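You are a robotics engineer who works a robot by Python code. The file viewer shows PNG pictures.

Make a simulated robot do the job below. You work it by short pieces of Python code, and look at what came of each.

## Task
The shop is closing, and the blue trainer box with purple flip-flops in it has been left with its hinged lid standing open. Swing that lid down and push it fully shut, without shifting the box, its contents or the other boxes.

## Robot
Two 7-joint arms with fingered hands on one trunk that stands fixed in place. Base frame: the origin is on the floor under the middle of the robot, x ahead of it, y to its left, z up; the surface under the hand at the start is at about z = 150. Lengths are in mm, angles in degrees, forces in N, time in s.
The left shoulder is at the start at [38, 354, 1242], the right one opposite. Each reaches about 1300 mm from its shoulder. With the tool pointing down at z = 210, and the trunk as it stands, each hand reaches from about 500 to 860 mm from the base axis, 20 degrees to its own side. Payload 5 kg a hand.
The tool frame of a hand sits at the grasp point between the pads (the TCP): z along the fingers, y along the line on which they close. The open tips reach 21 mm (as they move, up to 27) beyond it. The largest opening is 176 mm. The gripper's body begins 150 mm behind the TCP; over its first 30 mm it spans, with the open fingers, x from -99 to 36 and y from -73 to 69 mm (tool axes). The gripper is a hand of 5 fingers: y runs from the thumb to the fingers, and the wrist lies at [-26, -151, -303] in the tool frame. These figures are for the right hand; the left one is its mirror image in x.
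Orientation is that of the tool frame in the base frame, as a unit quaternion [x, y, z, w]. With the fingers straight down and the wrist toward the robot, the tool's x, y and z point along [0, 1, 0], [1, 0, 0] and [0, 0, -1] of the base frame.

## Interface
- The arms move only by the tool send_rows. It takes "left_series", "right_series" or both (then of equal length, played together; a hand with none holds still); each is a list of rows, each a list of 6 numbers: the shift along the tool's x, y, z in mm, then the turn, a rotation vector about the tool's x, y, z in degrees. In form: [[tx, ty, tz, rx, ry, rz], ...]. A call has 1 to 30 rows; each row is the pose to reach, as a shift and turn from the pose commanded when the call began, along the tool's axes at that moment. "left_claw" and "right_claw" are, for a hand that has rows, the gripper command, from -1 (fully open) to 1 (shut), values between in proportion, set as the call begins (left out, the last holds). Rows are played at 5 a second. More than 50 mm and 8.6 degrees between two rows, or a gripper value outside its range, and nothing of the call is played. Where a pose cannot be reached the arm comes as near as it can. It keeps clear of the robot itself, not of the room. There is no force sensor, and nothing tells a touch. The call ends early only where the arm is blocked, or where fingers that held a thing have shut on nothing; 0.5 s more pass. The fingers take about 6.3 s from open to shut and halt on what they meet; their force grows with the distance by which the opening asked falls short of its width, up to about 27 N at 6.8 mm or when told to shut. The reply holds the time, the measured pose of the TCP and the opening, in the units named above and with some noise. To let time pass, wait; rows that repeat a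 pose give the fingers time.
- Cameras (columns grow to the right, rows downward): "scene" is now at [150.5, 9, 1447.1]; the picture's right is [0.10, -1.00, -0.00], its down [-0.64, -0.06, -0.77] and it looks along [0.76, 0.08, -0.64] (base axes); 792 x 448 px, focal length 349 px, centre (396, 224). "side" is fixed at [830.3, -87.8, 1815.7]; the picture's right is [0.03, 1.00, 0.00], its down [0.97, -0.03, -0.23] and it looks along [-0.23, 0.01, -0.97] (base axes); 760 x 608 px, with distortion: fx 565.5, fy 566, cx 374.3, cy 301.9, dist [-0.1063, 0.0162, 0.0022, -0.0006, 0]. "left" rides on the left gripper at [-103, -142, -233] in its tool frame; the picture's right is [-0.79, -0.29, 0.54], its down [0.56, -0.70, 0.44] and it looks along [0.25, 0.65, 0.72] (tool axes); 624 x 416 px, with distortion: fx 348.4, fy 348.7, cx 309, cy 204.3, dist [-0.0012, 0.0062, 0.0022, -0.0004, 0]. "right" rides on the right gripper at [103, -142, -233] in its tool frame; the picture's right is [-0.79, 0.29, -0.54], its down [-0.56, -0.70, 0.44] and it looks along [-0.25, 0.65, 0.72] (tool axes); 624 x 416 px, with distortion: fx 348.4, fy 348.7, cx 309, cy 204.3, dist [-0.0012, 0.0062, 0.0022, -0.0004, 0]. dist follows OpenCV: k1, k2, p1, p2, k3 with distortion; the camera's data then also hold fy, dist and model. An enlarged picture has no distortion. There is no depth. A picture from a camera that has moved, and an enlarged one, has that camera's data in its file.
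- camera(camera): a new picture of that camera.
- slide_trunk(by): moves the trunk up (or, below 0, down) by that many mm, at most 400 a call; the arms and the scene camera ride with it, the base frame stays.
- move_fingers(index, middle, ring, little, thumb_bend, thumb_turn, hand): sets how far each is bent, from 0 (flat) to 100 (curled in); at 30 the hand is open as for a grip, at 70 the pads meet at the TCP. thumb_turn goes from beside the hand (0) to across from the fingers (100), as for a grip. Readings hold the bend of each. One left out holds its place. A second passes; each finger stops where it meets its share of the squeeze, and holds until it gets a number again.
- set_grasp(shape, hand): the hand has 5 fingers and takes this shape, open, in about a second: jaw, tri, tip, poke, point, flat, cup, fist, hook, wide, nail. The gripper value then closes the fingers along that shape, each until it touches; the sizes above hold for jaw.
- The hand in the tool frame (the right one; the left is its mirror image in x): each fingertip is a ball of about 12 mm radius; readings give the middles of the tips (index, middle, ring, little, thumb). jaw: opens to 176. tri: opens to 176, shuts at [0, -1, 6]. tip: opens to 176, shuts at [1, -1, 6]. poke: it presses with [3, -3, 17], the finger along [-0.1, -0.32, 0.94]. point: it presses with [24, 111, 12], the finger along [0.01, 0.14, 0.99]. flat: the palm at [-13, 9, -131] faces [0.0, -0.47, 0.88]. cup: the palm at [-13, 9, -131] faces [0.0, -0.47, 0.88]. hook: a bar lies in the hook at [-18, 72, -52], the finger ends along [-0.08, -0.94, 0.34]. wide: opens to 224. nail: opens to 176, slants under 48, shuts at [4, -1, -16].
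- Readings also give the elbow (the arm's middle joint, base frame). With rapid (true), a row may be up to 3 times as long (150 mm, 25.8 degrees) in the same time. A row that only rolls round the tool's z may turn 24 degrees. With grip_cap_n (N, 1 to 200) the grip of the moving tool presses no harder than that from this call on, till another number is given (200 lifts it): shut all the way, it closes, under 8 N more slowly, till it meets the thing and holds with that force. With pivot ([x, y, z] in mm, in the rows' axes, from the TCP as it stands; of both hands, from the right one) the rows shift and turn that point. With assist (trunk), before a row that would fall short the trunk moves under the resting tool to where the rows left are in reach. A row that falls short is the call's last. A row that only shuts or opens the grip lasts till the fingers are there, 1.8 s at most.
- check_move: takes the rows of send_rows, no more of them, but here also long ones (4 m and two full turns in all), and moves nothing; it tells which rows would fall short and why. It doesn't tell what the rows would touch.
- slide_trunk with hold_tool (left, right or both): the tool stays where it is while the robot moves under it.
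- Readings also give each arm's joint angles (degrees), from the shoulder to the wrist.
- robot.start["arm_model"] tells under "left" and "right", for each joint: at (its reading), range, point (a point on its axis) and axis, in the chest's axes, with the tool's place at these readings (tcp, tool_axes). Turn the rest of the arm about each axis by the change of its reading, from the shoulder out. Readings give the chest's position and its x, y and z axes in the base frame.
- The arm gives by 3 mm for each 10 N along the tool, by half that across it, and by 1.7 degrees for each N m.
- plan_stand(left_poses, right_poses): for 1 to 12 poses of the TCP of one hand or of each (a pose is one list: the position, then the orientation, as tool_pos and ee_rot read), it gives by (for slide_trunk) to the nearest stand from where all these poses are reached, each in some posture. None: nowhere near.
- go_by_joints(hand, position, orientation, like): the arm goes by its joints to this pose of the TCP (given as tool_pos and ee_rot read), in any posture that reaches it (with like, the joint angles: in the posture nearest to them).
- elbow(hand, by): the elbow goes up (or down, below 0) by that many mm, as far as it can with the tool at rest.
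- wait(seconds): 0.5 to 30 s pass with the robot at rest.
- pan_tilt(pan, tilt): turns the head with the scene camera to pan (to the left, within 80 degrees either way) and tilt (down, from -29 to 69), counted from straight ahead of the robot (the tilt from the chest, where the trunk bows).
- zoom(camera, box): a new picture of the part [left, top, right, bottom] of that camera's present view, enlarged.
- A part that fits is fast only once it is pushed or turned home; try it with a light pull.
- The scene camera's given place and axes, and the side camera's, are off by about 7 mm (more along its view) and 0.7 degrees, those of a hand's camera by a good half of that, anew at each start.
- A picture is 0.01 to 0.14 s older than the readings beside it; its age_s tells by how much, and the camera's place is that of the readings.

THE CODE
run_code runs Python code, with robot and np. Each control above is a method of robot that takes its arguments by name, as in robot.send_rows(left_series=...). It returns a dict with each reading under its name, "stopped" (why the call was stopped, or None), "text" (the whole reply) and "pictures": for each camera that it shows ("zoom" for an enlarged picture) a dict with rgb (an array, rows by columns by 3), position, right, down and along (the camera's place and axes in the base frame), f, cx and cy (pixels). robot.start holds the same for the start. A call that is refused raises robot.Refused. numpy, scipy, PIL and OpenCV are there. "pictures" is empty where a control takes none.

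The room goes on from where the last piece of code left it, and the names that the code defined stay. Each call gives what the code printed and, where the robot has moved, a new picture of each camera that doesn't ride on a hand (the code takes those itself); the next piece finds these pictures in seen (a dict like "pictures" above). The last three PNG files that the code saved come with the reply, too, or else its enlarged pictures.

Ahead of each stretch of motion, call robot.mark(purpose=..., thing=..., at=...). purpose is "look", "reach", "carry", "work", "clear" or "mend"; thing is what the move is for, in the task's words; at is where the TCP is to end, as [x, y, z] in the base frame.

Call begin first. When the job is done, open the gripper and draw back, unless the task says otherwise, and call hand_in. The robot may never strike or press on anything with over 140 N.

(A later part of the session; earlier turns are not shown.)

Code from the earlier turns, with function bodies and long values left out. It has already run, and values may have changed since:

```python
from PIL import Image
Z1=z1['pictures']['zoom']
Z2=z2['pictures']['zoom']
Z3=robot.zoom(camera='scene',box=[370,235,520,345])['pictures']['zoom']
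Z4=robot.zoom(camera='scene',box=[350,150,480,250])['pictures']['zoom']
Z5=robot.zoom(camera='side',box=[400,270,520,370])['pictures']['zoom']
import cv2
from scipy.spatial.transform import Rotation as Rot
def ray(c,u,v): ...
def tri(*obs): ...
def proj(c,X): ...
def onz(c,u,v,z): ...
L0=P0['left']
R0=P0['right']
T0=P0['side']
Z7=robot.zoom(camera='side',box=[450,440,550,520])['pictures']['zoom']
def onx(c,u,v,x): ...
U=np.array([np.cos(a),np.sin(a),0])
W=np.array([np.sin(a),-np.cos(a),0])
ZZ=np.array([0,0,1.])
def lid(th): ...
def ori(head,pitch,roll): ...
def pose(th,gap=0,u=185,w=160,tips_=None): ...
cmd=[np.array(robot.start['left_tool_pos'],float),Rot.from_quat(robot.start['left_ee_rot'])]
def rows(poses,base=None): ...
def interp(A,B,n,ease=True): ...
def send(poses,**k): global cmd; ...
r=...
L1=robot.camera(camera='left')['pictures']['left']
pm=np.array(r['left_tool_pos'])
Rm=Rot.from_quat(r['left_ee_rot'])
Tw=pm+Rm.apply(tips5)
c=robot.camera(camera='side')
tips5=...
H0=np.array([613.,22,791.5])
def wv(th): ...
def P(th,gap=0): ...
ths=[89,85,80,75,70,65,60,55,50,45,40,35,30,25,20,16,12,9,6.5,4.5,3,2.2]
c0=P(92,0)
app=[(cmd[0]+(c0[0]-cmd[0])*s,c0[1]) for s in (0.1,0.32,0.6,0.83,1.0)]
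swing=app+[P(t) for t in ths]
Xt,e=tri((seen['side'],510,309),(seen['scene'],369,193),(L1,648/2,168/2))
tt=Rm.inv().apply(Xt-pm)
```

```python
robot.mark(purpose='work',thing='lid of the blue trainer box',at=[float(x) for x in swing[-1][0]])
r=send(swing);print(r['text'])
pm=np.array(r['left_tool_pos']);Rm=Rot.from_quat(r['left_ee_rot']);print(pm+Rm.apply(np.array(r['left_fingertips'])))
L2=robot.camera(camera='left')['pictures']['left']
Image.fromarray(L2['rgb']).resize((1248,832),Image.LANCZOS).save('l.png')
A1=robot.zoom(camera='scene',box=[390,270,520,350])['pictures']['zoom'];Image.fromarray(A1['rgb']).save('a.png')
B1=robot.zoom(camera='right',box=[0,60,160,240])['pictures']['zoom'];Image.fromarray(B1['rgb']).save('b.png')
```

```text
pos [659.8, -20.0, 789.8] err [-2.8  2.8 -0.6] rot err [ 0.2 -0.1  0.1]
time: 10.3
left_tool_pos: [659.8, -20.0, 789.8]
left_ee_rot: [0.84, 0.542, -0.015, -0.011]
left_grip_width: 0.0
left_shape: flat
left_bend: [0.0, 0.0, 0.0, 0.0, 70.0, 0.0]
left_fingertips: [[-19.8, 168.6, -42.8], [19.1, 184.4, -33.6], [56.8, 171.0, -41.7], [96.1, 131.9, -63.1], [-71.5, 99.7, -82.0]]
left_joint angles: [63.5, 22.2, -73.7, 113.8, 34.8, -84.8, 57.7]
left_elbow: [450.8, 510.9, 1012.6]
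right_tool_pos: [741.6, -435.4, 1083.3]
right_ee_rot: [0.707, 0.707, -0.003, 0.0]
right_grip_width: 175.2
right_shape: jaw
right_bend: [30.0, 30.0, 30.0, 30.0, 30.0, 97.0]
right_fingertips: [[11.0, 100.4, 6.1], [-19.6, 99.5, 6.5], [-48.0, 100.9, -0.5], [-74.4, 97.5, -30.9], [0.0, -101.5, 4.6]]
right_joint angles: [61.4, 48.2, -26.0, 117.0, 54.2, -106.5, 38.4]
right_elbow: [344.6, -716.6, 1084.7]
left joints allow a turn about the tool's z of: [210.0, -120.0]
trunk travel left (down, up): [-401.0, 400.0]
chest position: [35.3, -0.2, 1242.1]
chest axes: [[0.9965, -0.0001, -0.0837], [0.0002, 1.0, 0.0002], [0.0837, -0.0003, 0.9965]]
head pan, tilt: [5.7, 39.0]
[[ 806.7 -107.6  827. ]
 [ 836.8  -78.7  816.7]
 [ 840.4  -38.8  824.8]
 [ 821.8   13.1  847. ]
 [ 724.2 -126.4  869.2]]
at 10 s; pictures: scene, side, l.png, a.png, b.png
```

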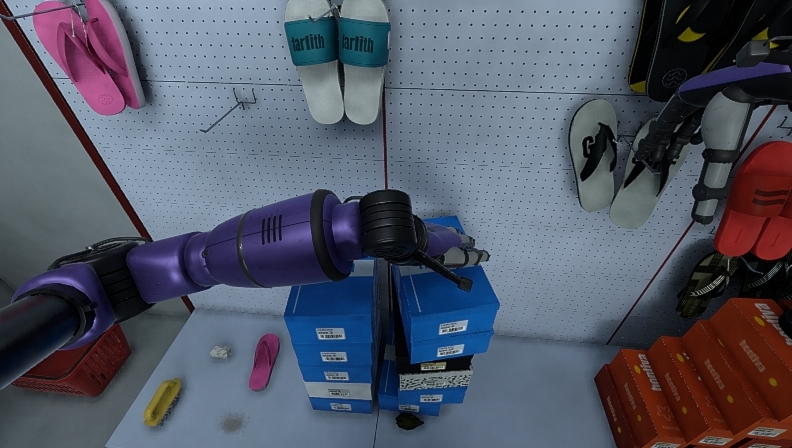

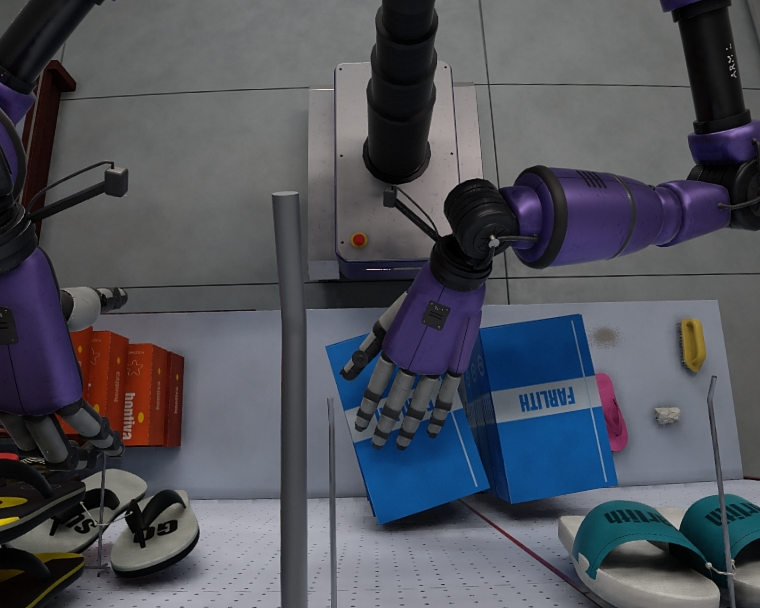

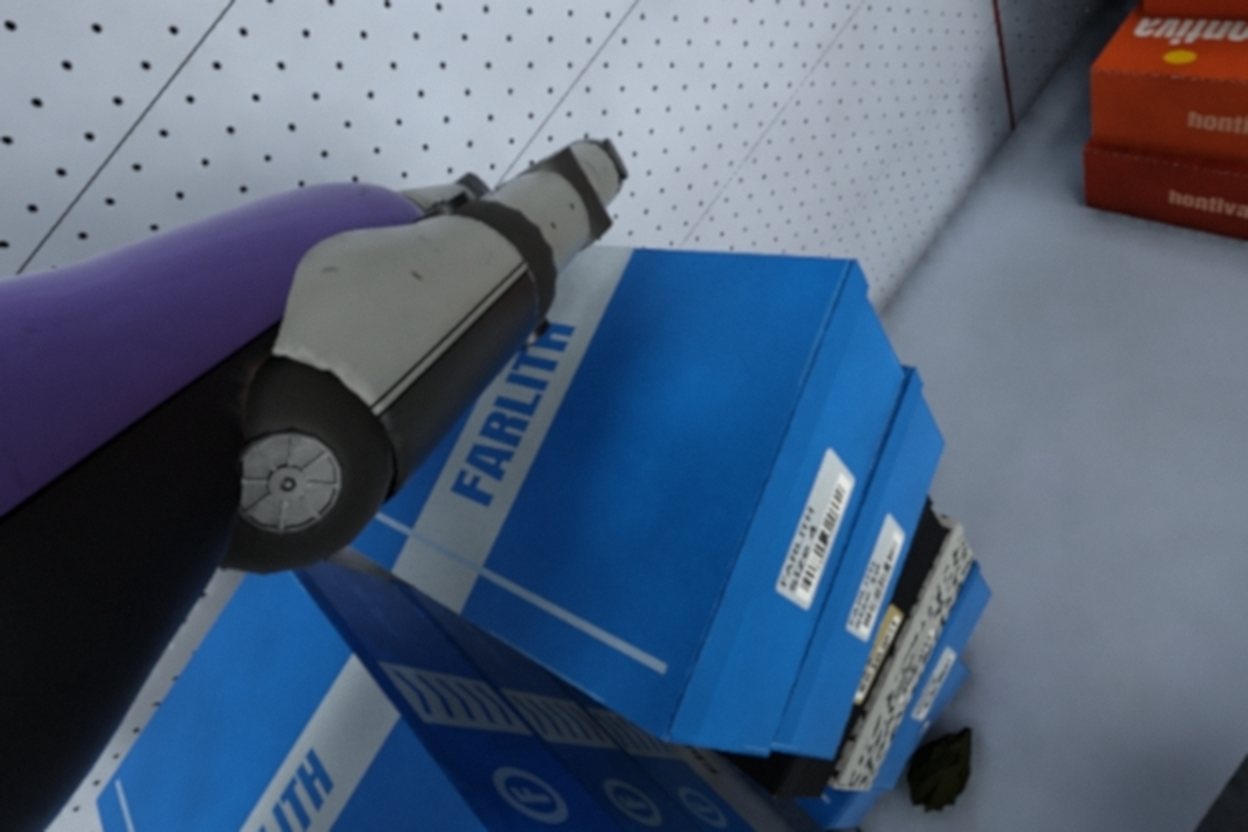

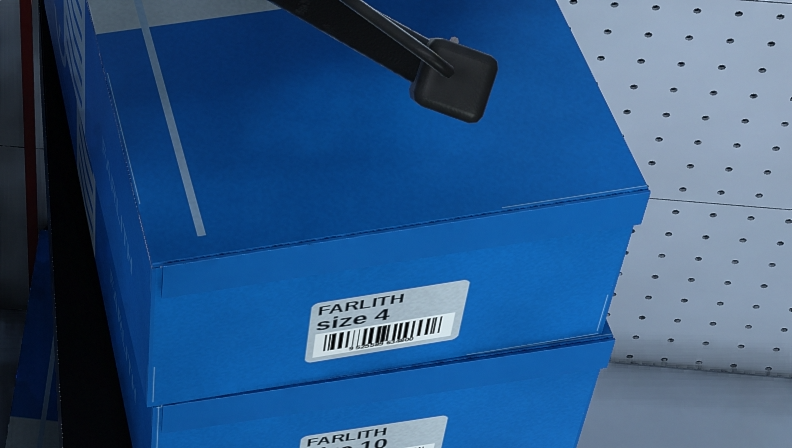

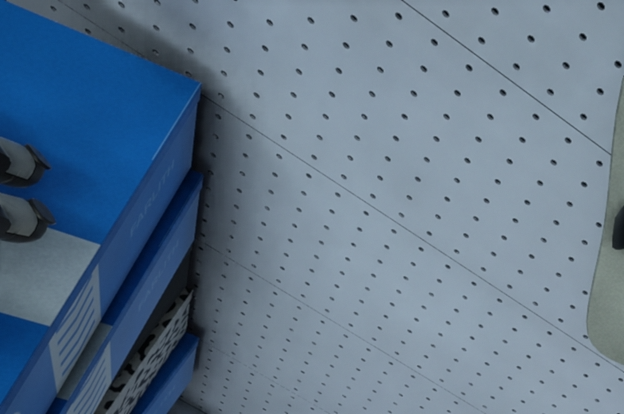

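```python
def onu(c,u,v,uu=0):
    p,d=ray(c,u,v);X=p+d*((uu-(p-H0)@U)/(d@U));return np.array([(X-H0)@W,X[2]])
print('rim',onu(Z3,260,335),onu(Z3,615,282))
print('label before',onu(Z3,375,364),onu(Z3,490,346))
print('label now',onu(A1,310,304),onu(A1,469,280))
print('flap top',onu(A1,162,267,-3),onu(A1,650,190,-3))
print('flap bottom',onu(A1,162,299,-3),onu(A1,642,223,-3))
def rectify(c,uu=0,sc=5):
    ww,zz=np.meshgrid(np.arange(-15,225,1/sc),np.arange(815,660,-1/sc))
    Xs=H0[None,:]*[1,1,0]+U*uu+ww.reshape(-1,1)*W+zz.reshape(-1,1)*ZZ
    uv=proj(c,Xs).reshape(*ww.shape,2).astype(np.float32)
    return cv2.remap(c['rgb'],uv[...,0],uv[...,1],cv2.INTER_CUBIC)
g=lambda im:(255*(im/255.)**0.7).astype(np.uint8)
Image.fromarray(g(rectify(Z3))).save('a.png');Image.fromarray(g(rectify(A1))).save('b.png')
C=robot.zoom(camera='left',box=[380,110,490,230])['pictures']['zoom'];Image.fromarray(g(C['rgb'])).save('c.png')
```

```text
rim [  1.3 792.8] [206.1 791.4]
label before [ 69.6 747.9] [138.3 747.7]
label now [ 69.3 748.5] [138.4 747.7]
flap top [  4.3 794.8] [207.9 796.2]
flap bottom [  5.  773.1] [208.9 773.9]
at 10 s; pictures: a.png, b.png, c.png
```

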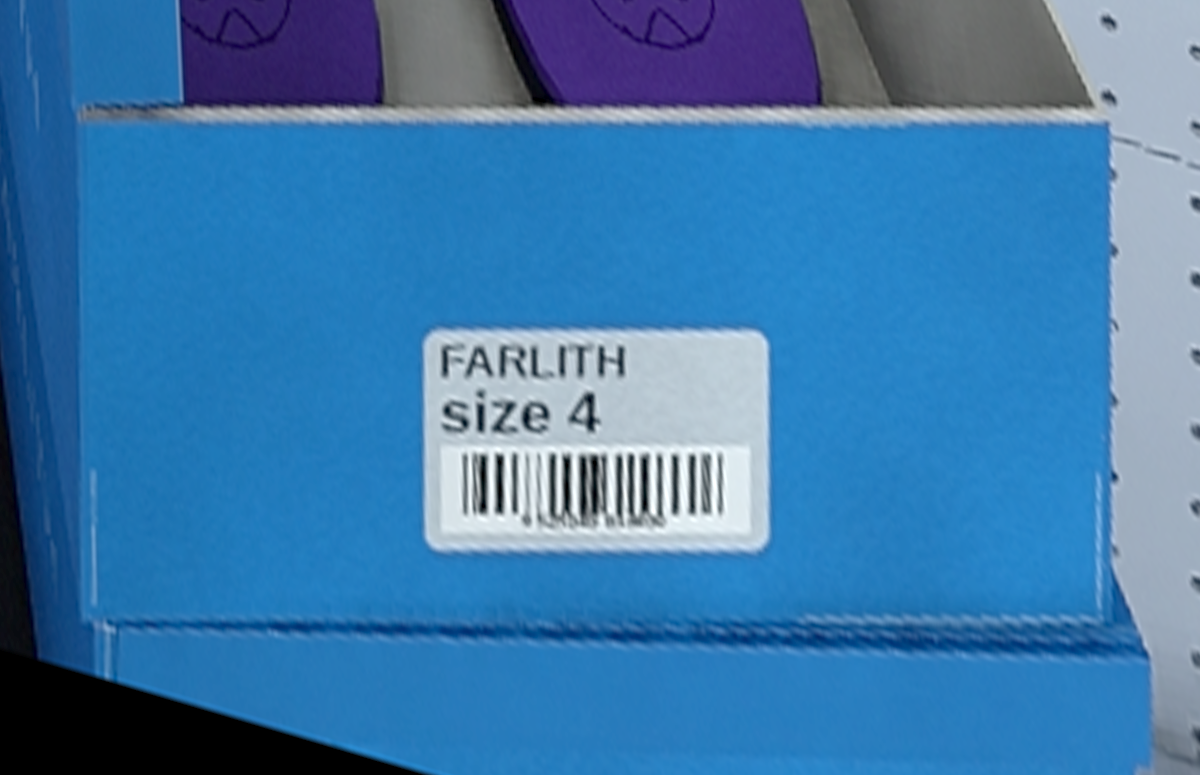

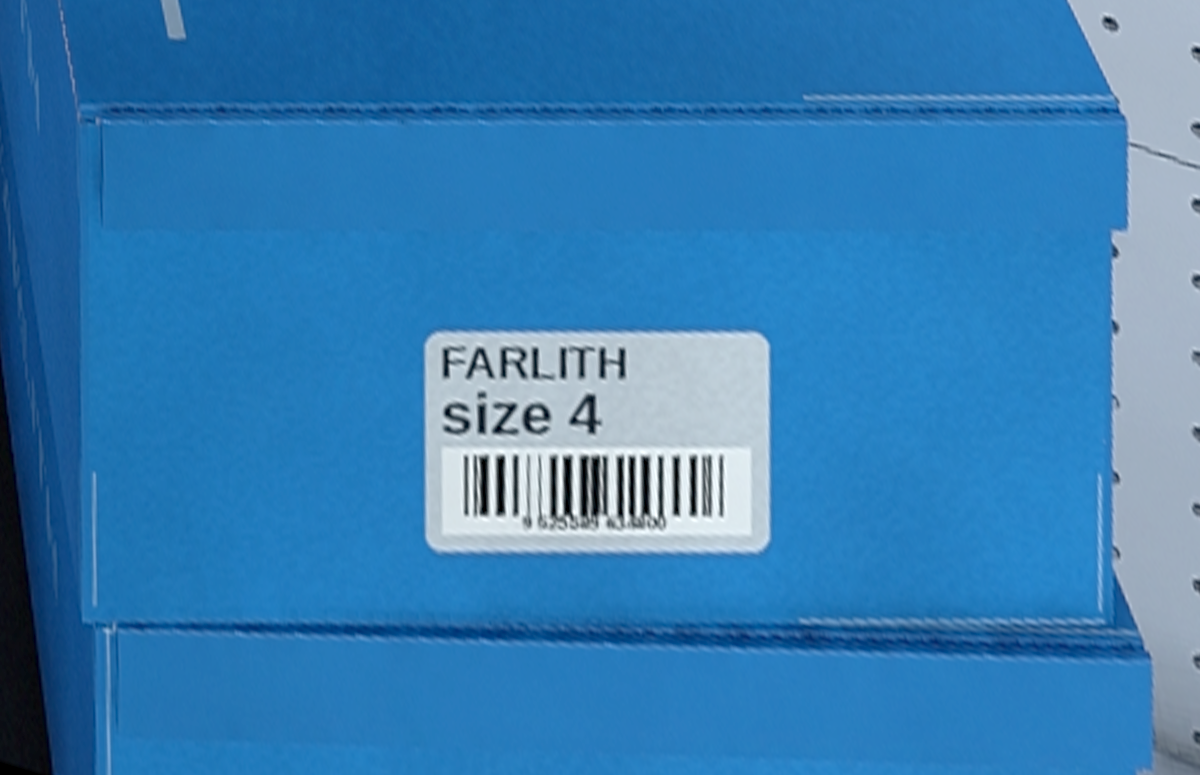

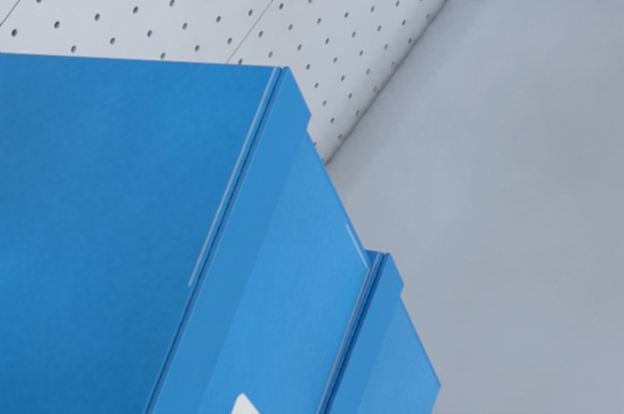

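```python
D=robot.zoom(camera='side',box=[310,320,430,460])['pictures']['zoom']
E=robot.zoom(camera='right',box=[0,110,60,175])['pictures']['zoom']
print(tri((A1,648,187),(C,281,67),(seen['side'],326,345)))
print(tri((A1,648,187),(C,281,67)))
print(tri((A1,152,264),(L2,668/2,739/2)))
print(tri((L1,925/2,428/2),(C,279,69)), tri((L1,750/2,561/2),(L2,668/2,739/2)))
Tw=pm+Rm.apply(np.array(r['left_fingertips']));print(proj(E,Tw[:2]),proj(D,Tw))
```

```text
(array([ 663.3, -174.8,  794.2]), [5.9, 6.0, 3.9])
(array([ 656. , -173.1,  803.3]), [5.5, 5.5])
(array([600.1,  17.1, 803.6]), [6.2, 6.2])
(array([ 670.5, -183.4,  774.1]), [0.6, 0.6]) (array([607.7,  19.2, 780.9]), [2.7, 2.7])
[[ 49.5 312.3]
 [ 38.1 163.1]] [[346.8 443.1]
 [421.7 518.5]
 [522.9 525.1]
 [657.2 472.2]
 [291.  224.7]]
at 10 s; pictures: 027_zoom.png, 028_zoom.png
```

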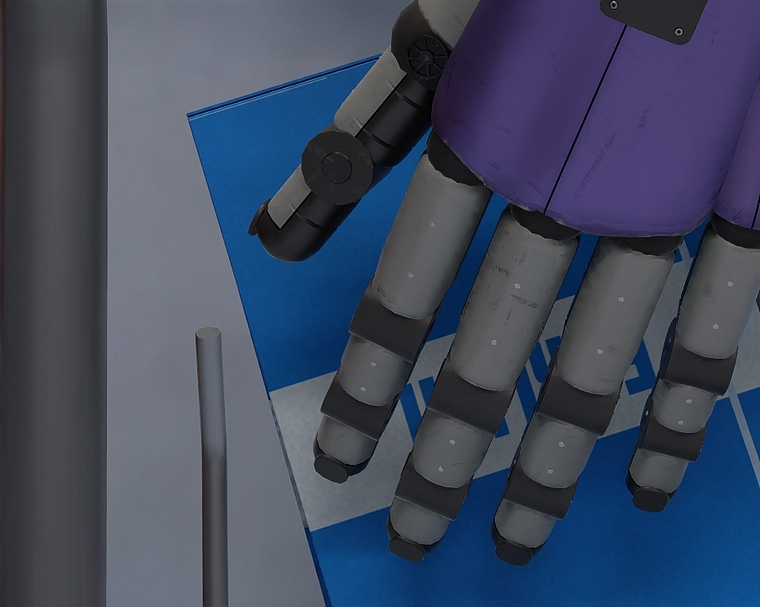

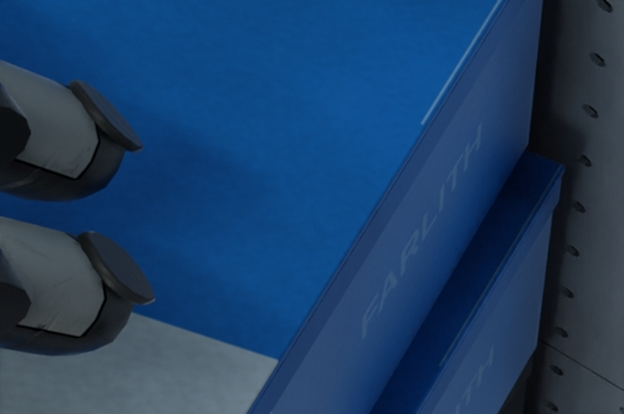

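```python
print('mid nail',tri((D,407,549),(E,106,115)))
print('idx nail',tri((D,332,469),(E,117,266)))
print('mid ball',tri((D,416,528),(E,64,142)))
print('stripe corner',tri((D,309,530),(E,277,359)))
print('far corner',tri((seen['side'],378,524),(B1,199,82)))
```

```text
mid nail (array([847.8, -84.5, 828.8]), [0.5, 0.5])
idx nail (array([ 816.7, -113.3,  838.6]), [0.2, 0.2])
mid ball (array([840.4, -81.1, 823.1]), [0.1, 0.1])
stripe corner (array([ 840.1, -124.5,  788. ]), [0.2, 0.2])
far corner (array([978.2, -84.4, 793.1]), [1.6, 1.6])
at 10 s; pictures: none, as the robot has not moved
```

```python
from scipy.optimize import least_squares
S2=seen['scene'];T2=seen['side']
obs=[
[('s',Z3,615,282),('t',Z2,136,186),('l',L1,925/2,428/2)],
[('s',Z4,578,296),('t',Z2,247,565),('l',L0,1047/2,248/2),('r',R0,153/2,195/2)],
[('s',Z3,260,335),('t',Z5,202,273),('l',L1,750/2,561/2)],
[('s',Z3,252,65),('t',Z5,316,91),('l',L1,853/2,380/2)],
[('s',Z3,298,61),('t',Z5,233,106),('l',L1,884/2,366/2)],
[('s',Z4,256,52),('t',Z7,559,441),('l',L0,801/2,296/2),('l',L1,474/2,44/2)],
[('s',Z4,282,50),('t',Z7,481,456),('l',L0,815/2,281/2),('l',L1,495/2,39/2)],
[('s',A1,647,186),('l',C,279,67),('t',D,188,118)],
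[('s',A1,152,264),('l',L2,668/2,739/2)],
[('s',A1,202,236),('l',L2,665/2,669/2)],
[('t',D,311,529),('r',E,277,359)],
[('t',D,270,391),('l',L2,634/2,249/2)],
[('t',T2,378,524),('r',B1,199,82)],
[('t',D,407,549),('r',E,106,115)],
[('t',D,332,469),('r',E,117,266)],
[('s',Z1,105,329),('t',Z2,679,117),('l',L1,303/2,738/2)],
[('s',Z1,267,326),('t',Z2,458,147),('l',L0,1128/2,750/2),('l',L1,602/2,595/2)],
[('s',Z1,151,160),('l',L0,685/2,555/2),('t',T0,618,486)],
]
known=[(Tw[1],('t',D,417,526)),(Tw[1],('r',E,62,140)),(Tw[0],('t',D,342,447)),(Tw[0],('r',E,70,291)),(Tw[2],('t',D,521,531)),(Tw[3],('t',D,654,479))]
ids={'s':0,'t':1,'l':2,'r':3}
def adj(c,e):
    M=np.stack([c['right'],c['down'],c['along']],1);M2=M@Rot.from_rotvec(np.radians(e[3:])).as_matrix()
    d=dict(c);d['position']=c['position']+M@e[:3];d['right'],d['down'],d['along']=M2.T;return d
sig=np.array([[4,4,6,.45,.45,.45]]*2+[[2.3,2.3,3.3,.27,.27,.27]]*2)
def res(x):
    e=x[:24].reshape(4,6);Xs=x[24:].reshape(-1,3);o=[(e/sig).ravel()]
    for Xp,ob in zip(Xs,obs):
        for k,c,u,v in ob:
            p,d=ray(adj(c,e[ids[k]]),u,v);o.append(np.cross(Xp-p,d)/1.3)
    for Xp,(k,c,u,v) in known:
        p,d=ray(adj(c,e[ids[k]]),u,v);o.append(np.cross(Xp-p,d)/2.5)
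    return np.concatenate(o)
x0=np.r_[np.zeros(24),np.concatenate([tri(*[o[1:] for o in ob])[0] for ob in obs])]
s=least_squares(res,x0,loss='soft_l1')
print(s.cost,s.x[:24].reshape(4,6));print(s.x[24:].reshape(-1,3))
cov=np.linalg.inv(s.jac.T@s.jac);print(np.sqrt(np.diag(cov))[24:].reshape(-1,3)[[7,10]])
```

```text
12.396856140887431 [[-0.6  3.7  6.9 -0.6 -0.4 -0. ]
 [ 2.9  0.2  3.2  0.1 -0.1 -0.2]
 [-2.3  3.1  5.  -0.2 -0.2  0.4]
 [-0.7  1.5 -0.8 -0.4 -0.1 -0.1]]
[[ 665.7 -169.7  777. ]
 [ 980.2  -80.   777.7]
 [ 609.3   25.8  779.3]
 [ 608.    34.3  987.7]
 [ 611.6   13.9  987.4]
 [ 921.3  123.8  986.2]
 [ 924.   109.4  986.7]
 [ 665.9 -172.2  781.4]
 [ 610.    25.9  777.2]
 [ 625.1    7.5  779.3]
 [ 838.2 -122.4  777.4]
 [ 781.7 -138.1  781.3]
 [ 977.5  -82.4  782.8]
 [ 846.1  -82.7  819.9]
 [ 814.8 -111.6  829.8]
 [ 608.6  327.2  741. ]
 [ 631.7  122.8  742.9]
 [ 934.6  364.8  739.7]]
[[1.6 1.5 2.7]
 [1.7 1.5 4.5]]
at 10 s; pictures: none, as the robot has not moved
```

```python
tgt=(cmd[0]+np.array([0,0,-24.]),P(0)[1])
robot.mark(purpose='work',thing='lid of the blue trainer box',at=[float(x) for x in tgt[0]])
r=send(interp(cmd,tgt,6))
def rep(r):
    pm=np.array(r['left_tool_pos']);Rm=Rot.from_quat(r['left_ee_rot']);print(r['left_bend'],r['left_fingertips']);print(pm+Rm.apply(np.array(r['left_fingertips'])))
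rep(r)
A2=robot.zoom(camera='scene',box=[390,270,520,350])['pictures']['zoom'];Image.fromarray(g(rectify(A2))).save('a.png')
E2=robot.zoom(camera='right',box=[0,110,60,175])['pictures']['zoom'];Image.fromarray(g(E2['rgb'])).save('b.png')
```

```text
pos [659.5, -21.4, 766.3] err [-3.1  1.4 -0.1] rot err [ 0.1 -0.  -0. ]
[0.0, 0.0, 0.0, 0.0, 70.0, 0.0] [[-19.8, 168.6, -42.8], [19.1, 184.4, -33.6], [56.8, 171.0, -41.7], [96.1, 131.9, -63.1], [-71.5, 99.7, -82.0]]
[[ 805.2 -111.2  803.2]
 [ 835.6  -82.5  793.4]
 [ 839.7  -42.8  802. ]
 [ 821.6    9.   824.8]
 [ 722.1 -129.6  844.7]]
at 12 s; pictures: scene, side, a.png, b.png
```

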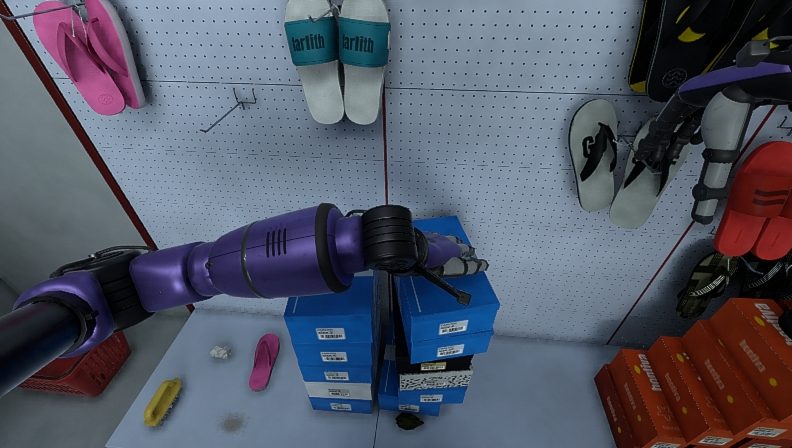

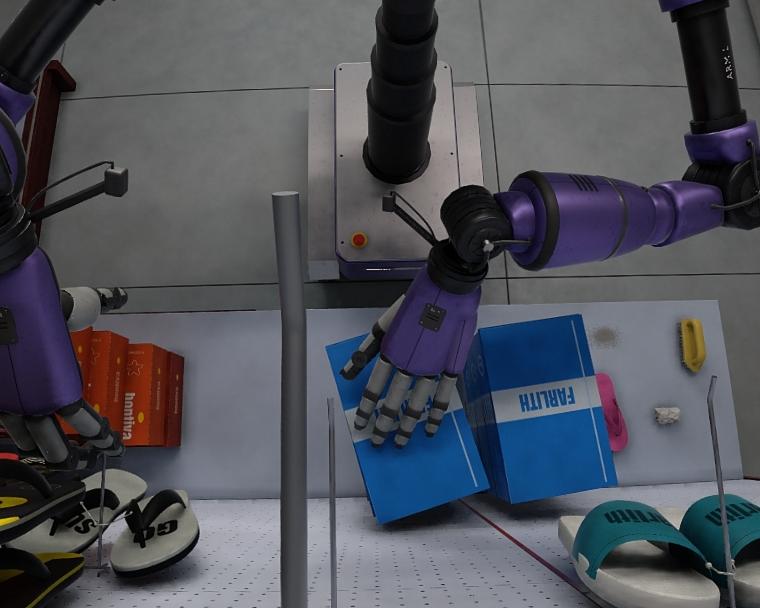

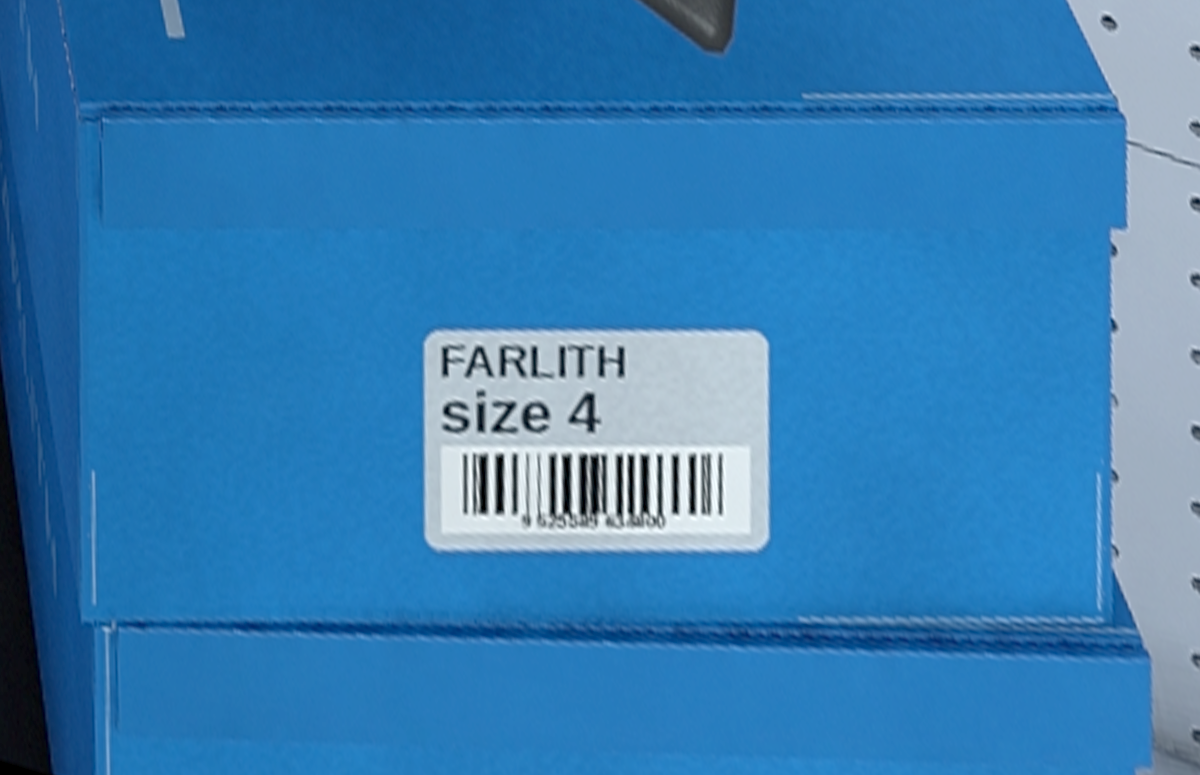

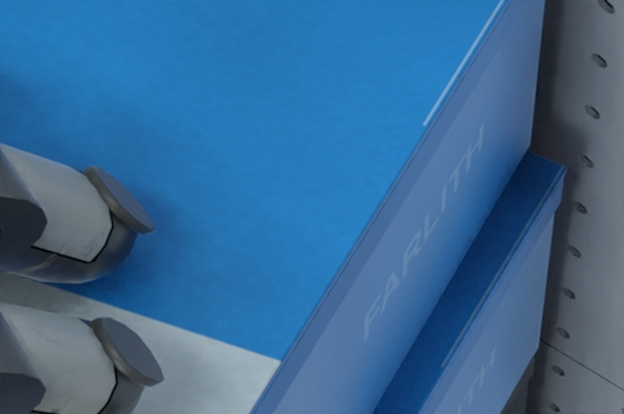

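```python
tgt=(cmd[0]+np.array([0,0,-6.]),cmd[1])
robot.mark(purpose='work',thing='lid of the blue trainer box',at=[float(x) for x in tgt[0]])
r=send(interp(cmd,tgt,3));rep(r)
A3=robot.zoom(camera='scene',box=[390,270,520,350])['pictures']['zoom'];Image.fromarray(g(rectify(A3))).save('a.png')
E3=robot.zoom(camera='right',box=[0,110,60,175])['pictures']['zoom'];Image.fromarray(g(E3['rgb'])).save('b.png')
```

```text
pos [660.9, -21.5, 760.1] err [-1.7  1.3 -0.3] rot err [-0.2 -0.5  0.1]
[0.0, 0.0, 0.0, 0.0, 70.0, 0.0] [[-19.8, 168.6, -42.8], [18.0, 185.6, -34.0], [56.8, 171.0, -41.7], [96.1, 131.9, -63.1], [-71.5, 99.7, -82.0]]
[[ 806.4 -110.9  798.5]
 [ 837.6  -83.7  789.3]
 [ 840.8  -42.4  797.3]
 [ 822.5    9.4  819.7]
 [ 723.1 -129.2  839.5]]
at 13 s; pictures: scene, side, a.png, b.png
```

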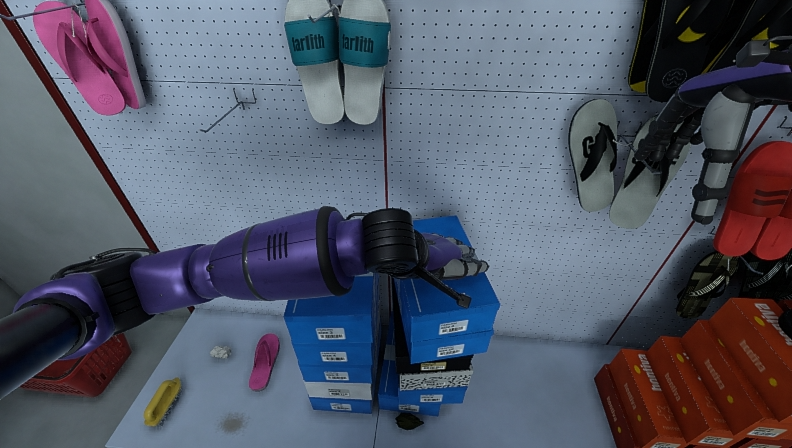

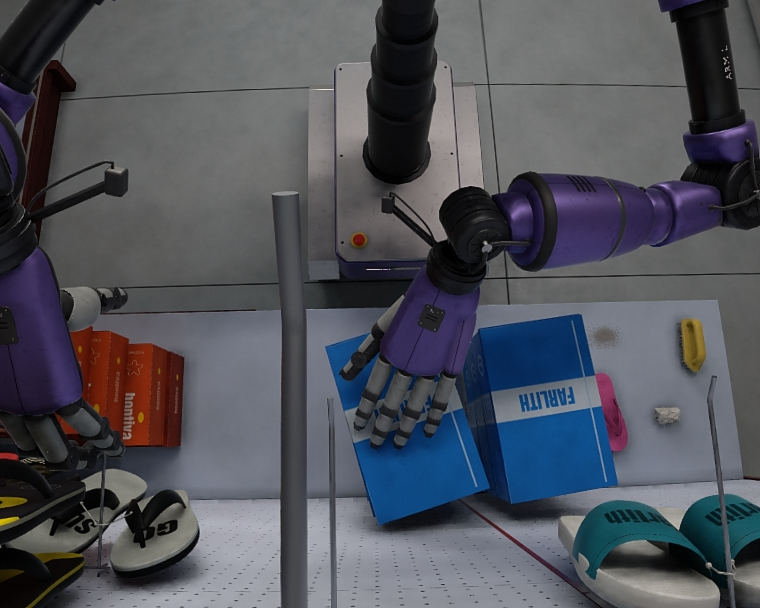

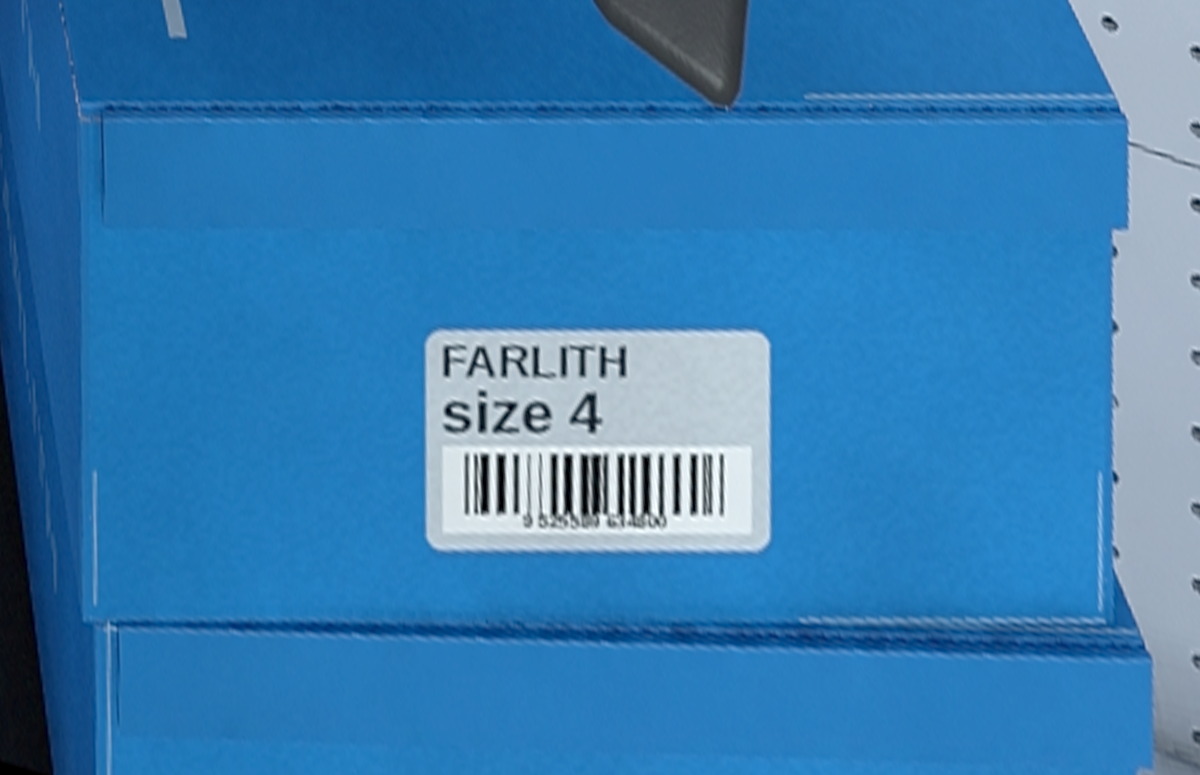

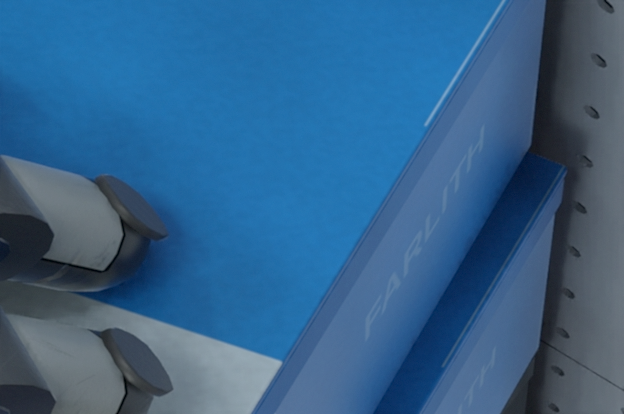

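```python
def edge(im,y0,y1,xs,sign,ch=None):
    G=im.astype(float).mean(2) if ch is None else im[...,ch].astype(float);ys=[]
    for x in xs:
        pr=cv2.GaussianBlur(G[:,x-25:x+25].mean(1)[:,None],(1,0),0,sigmaY=1.5)[:,0];d=np.gradient(pr)*sign
        i=y0+np.argmax(d[y0:y1]);ys.append(i+0.5*(d[i-1]-d[i+1])/(d[i-1]-2*d[i]+d[i+1]))
    k=np.polyfit(xs,ys,1);return np.round(ys,1),round(float(np.degrees(-k[0])),2)
xs=np.arange(220,1080,90)
print('rim',edge(rectify(Z3),112,135,xs,-1,0))
ra=rectify(A3)
print('flap bottom',edge(ra,215,245,xs,1,2))
print('lid top',edge(rectify(A2),98,112,xs,-1,2))
F=robot.zoom(camera='left',box=[300,80,520,400])['pictures']['zoom']
```

```text
rim (array([121. , 121.1, 121.1, 121.4, 121.4, 121.4, 121.3, 124.4, 121.6,
       121.6]), -0.1)
flap bottom (array([228.5, 229.9, 233.1, 232.6, 228.1, 229. , 229.6, 229.8, 229.7,
       232.8]), -0.05)
lid top (array([106.3, 106.2, 106.5, 106.7, 106.4, 106.5, 106.3, 106.6, 106.4,
       106.8]), -0.02)
at 13 s; pictures: 037_zoom.png
```

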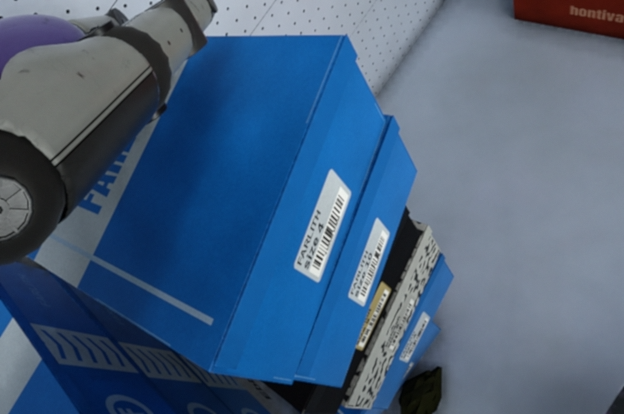

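```python
p0=cmd[0].copy();p1=p0+np.array([0,0,130.]);p2=np.array([610.,160,1000])
out=[]
for i in range(1,13):
    s=i/12;s=s*s*(3-2*s);out.append(((1-s)**2*p0+2*s*(1-s)*p1+s*s*p2,cmd[1]))
ck=robot.check_move(left_series=rows(out))['text'];print(ck)
if ck.startswith('every row'):
    robot.mark(purpose='clear',thing='lid of the blue trainer box',at=[float(x) for x in p2])
    r=send(out,left_claw=-1);rep(r)
    A4=robot.zoom(camera='scene',box=[390,270,520,350])['pictures']['zoom'];ra=rectify(A4);Image.fromarray(g(ra)).save('a.png')
    print('flap bottom',edge(ra,215,245,xs,1,2));print('lid top',edge(ra,98,112,xs,-1,2))
    Image.fromarray(robot.zoom(camera='scene',box=[340,140,540,380])['pictures']['zoom']['rgb']).save('b.png')
    Image.fromarray(robot.zoom(camera='side',box=[300,260,580,540])['pictures']['zoom']['rgb']).save('c.png')
```

```text
every row is in reach
left fingertips at the last pose, as now bent (base frame): [[752.0, 71.0, 1037.0], [785.0, 99.0, 1027.0], [788.0, 139.0, 1036.0], [769.0, 191.0, 1058.0], [669.0, 53.0, 1078.0]]
pos [607.2, 160.5, 999.3] err [-2.8  0.5 -0.7] rot err [-0.4 -0.2  0.1]
[0.0, 0.0, 0.0, 0.0, 70.0, 0.0] [[-20.0, 168.5, -43.0], [19.4, 184.6, -34.4], [56.8, 171.0, -41.7], [96.1, 131.9, -63.1], [-71.5, 99.7, -82.0]]
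[[ 752.8   71.1 1037.4]
 [ 783.7  100.1 1028.2]
 [ 787.3  139.7 1035.7]
 [ 769.1  191.6 1058. ]
 [ 669.8   53.  1078.7]]
flap bottom (array([229.5, 230.5, 233.9, 235.8, 229.6, 229.4, 229.8, 230.3, 230.4,
       231.1]), 0.09)
lid top (array([106.7, 106.4, 106.2, 106.5, 106.7, 106.8, 106.8, 106.9, 107. ,
       107. ]), -0.04)
at 16 s; pictures: scene, side, a.png, b.png, c.png
```

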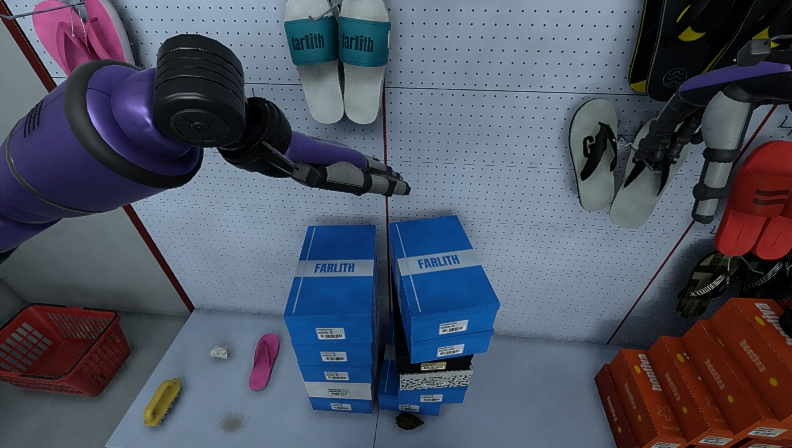

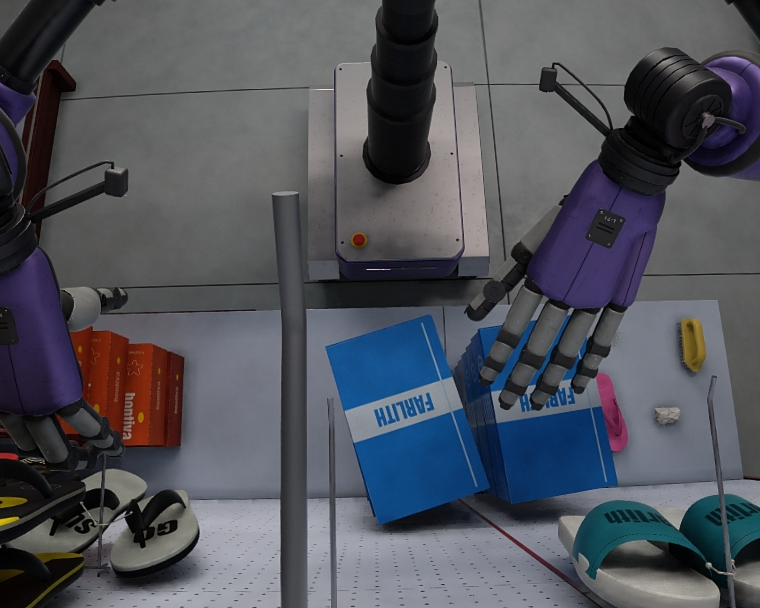

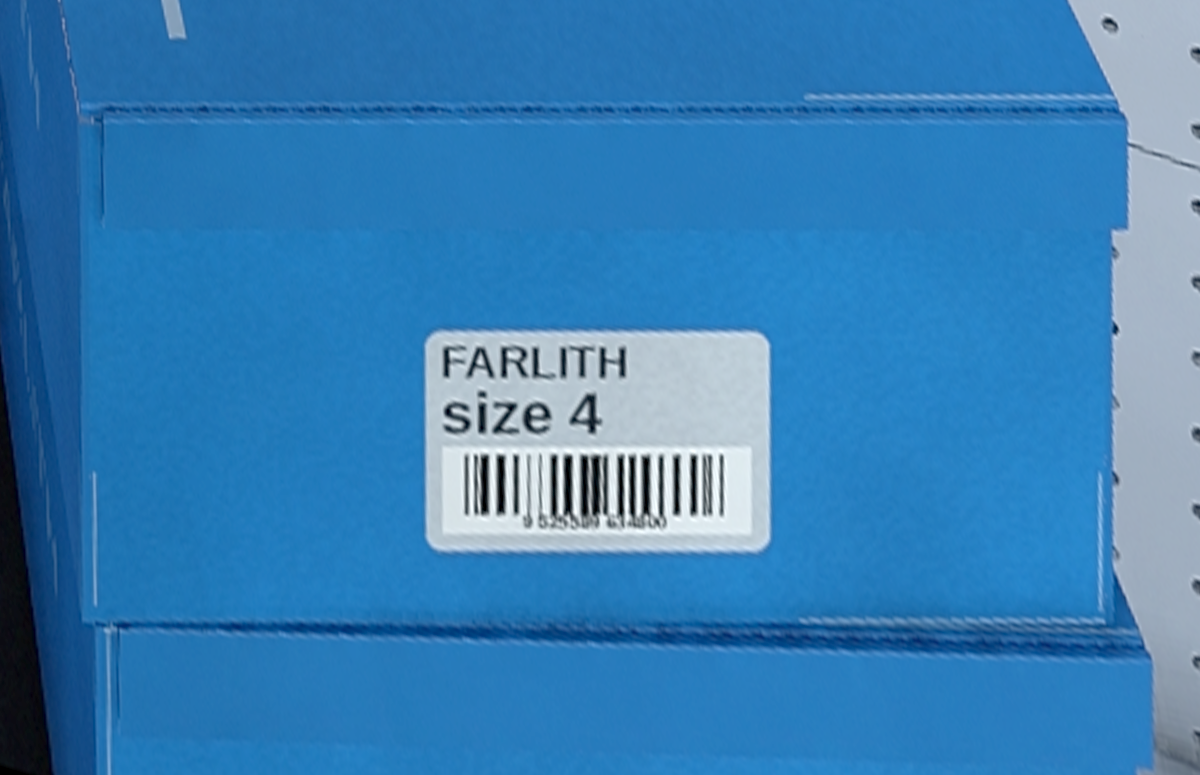

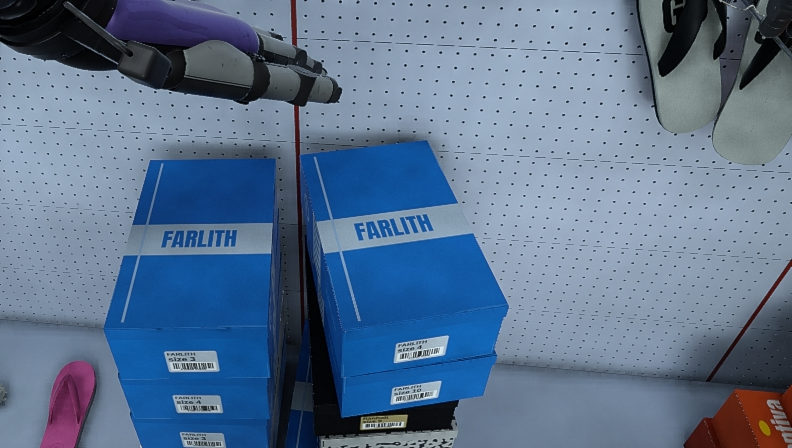

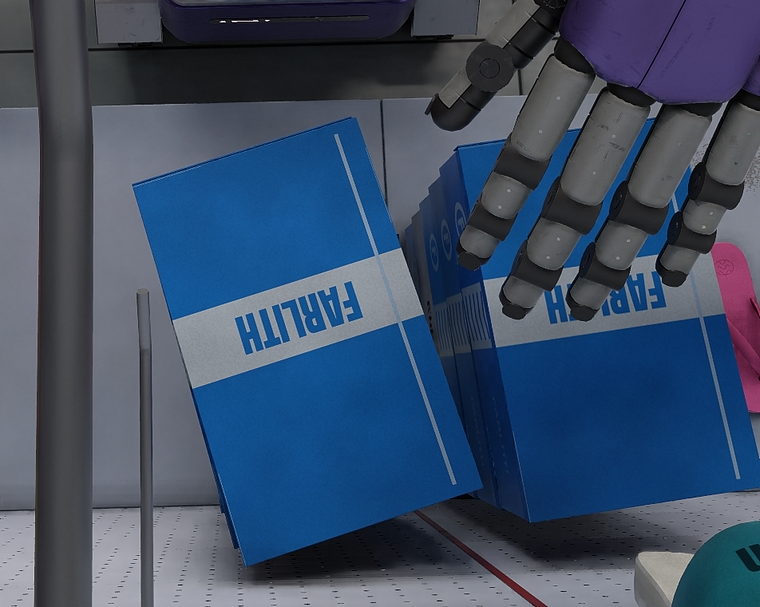

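Request:
hand_in()

```text
Handed in.
```

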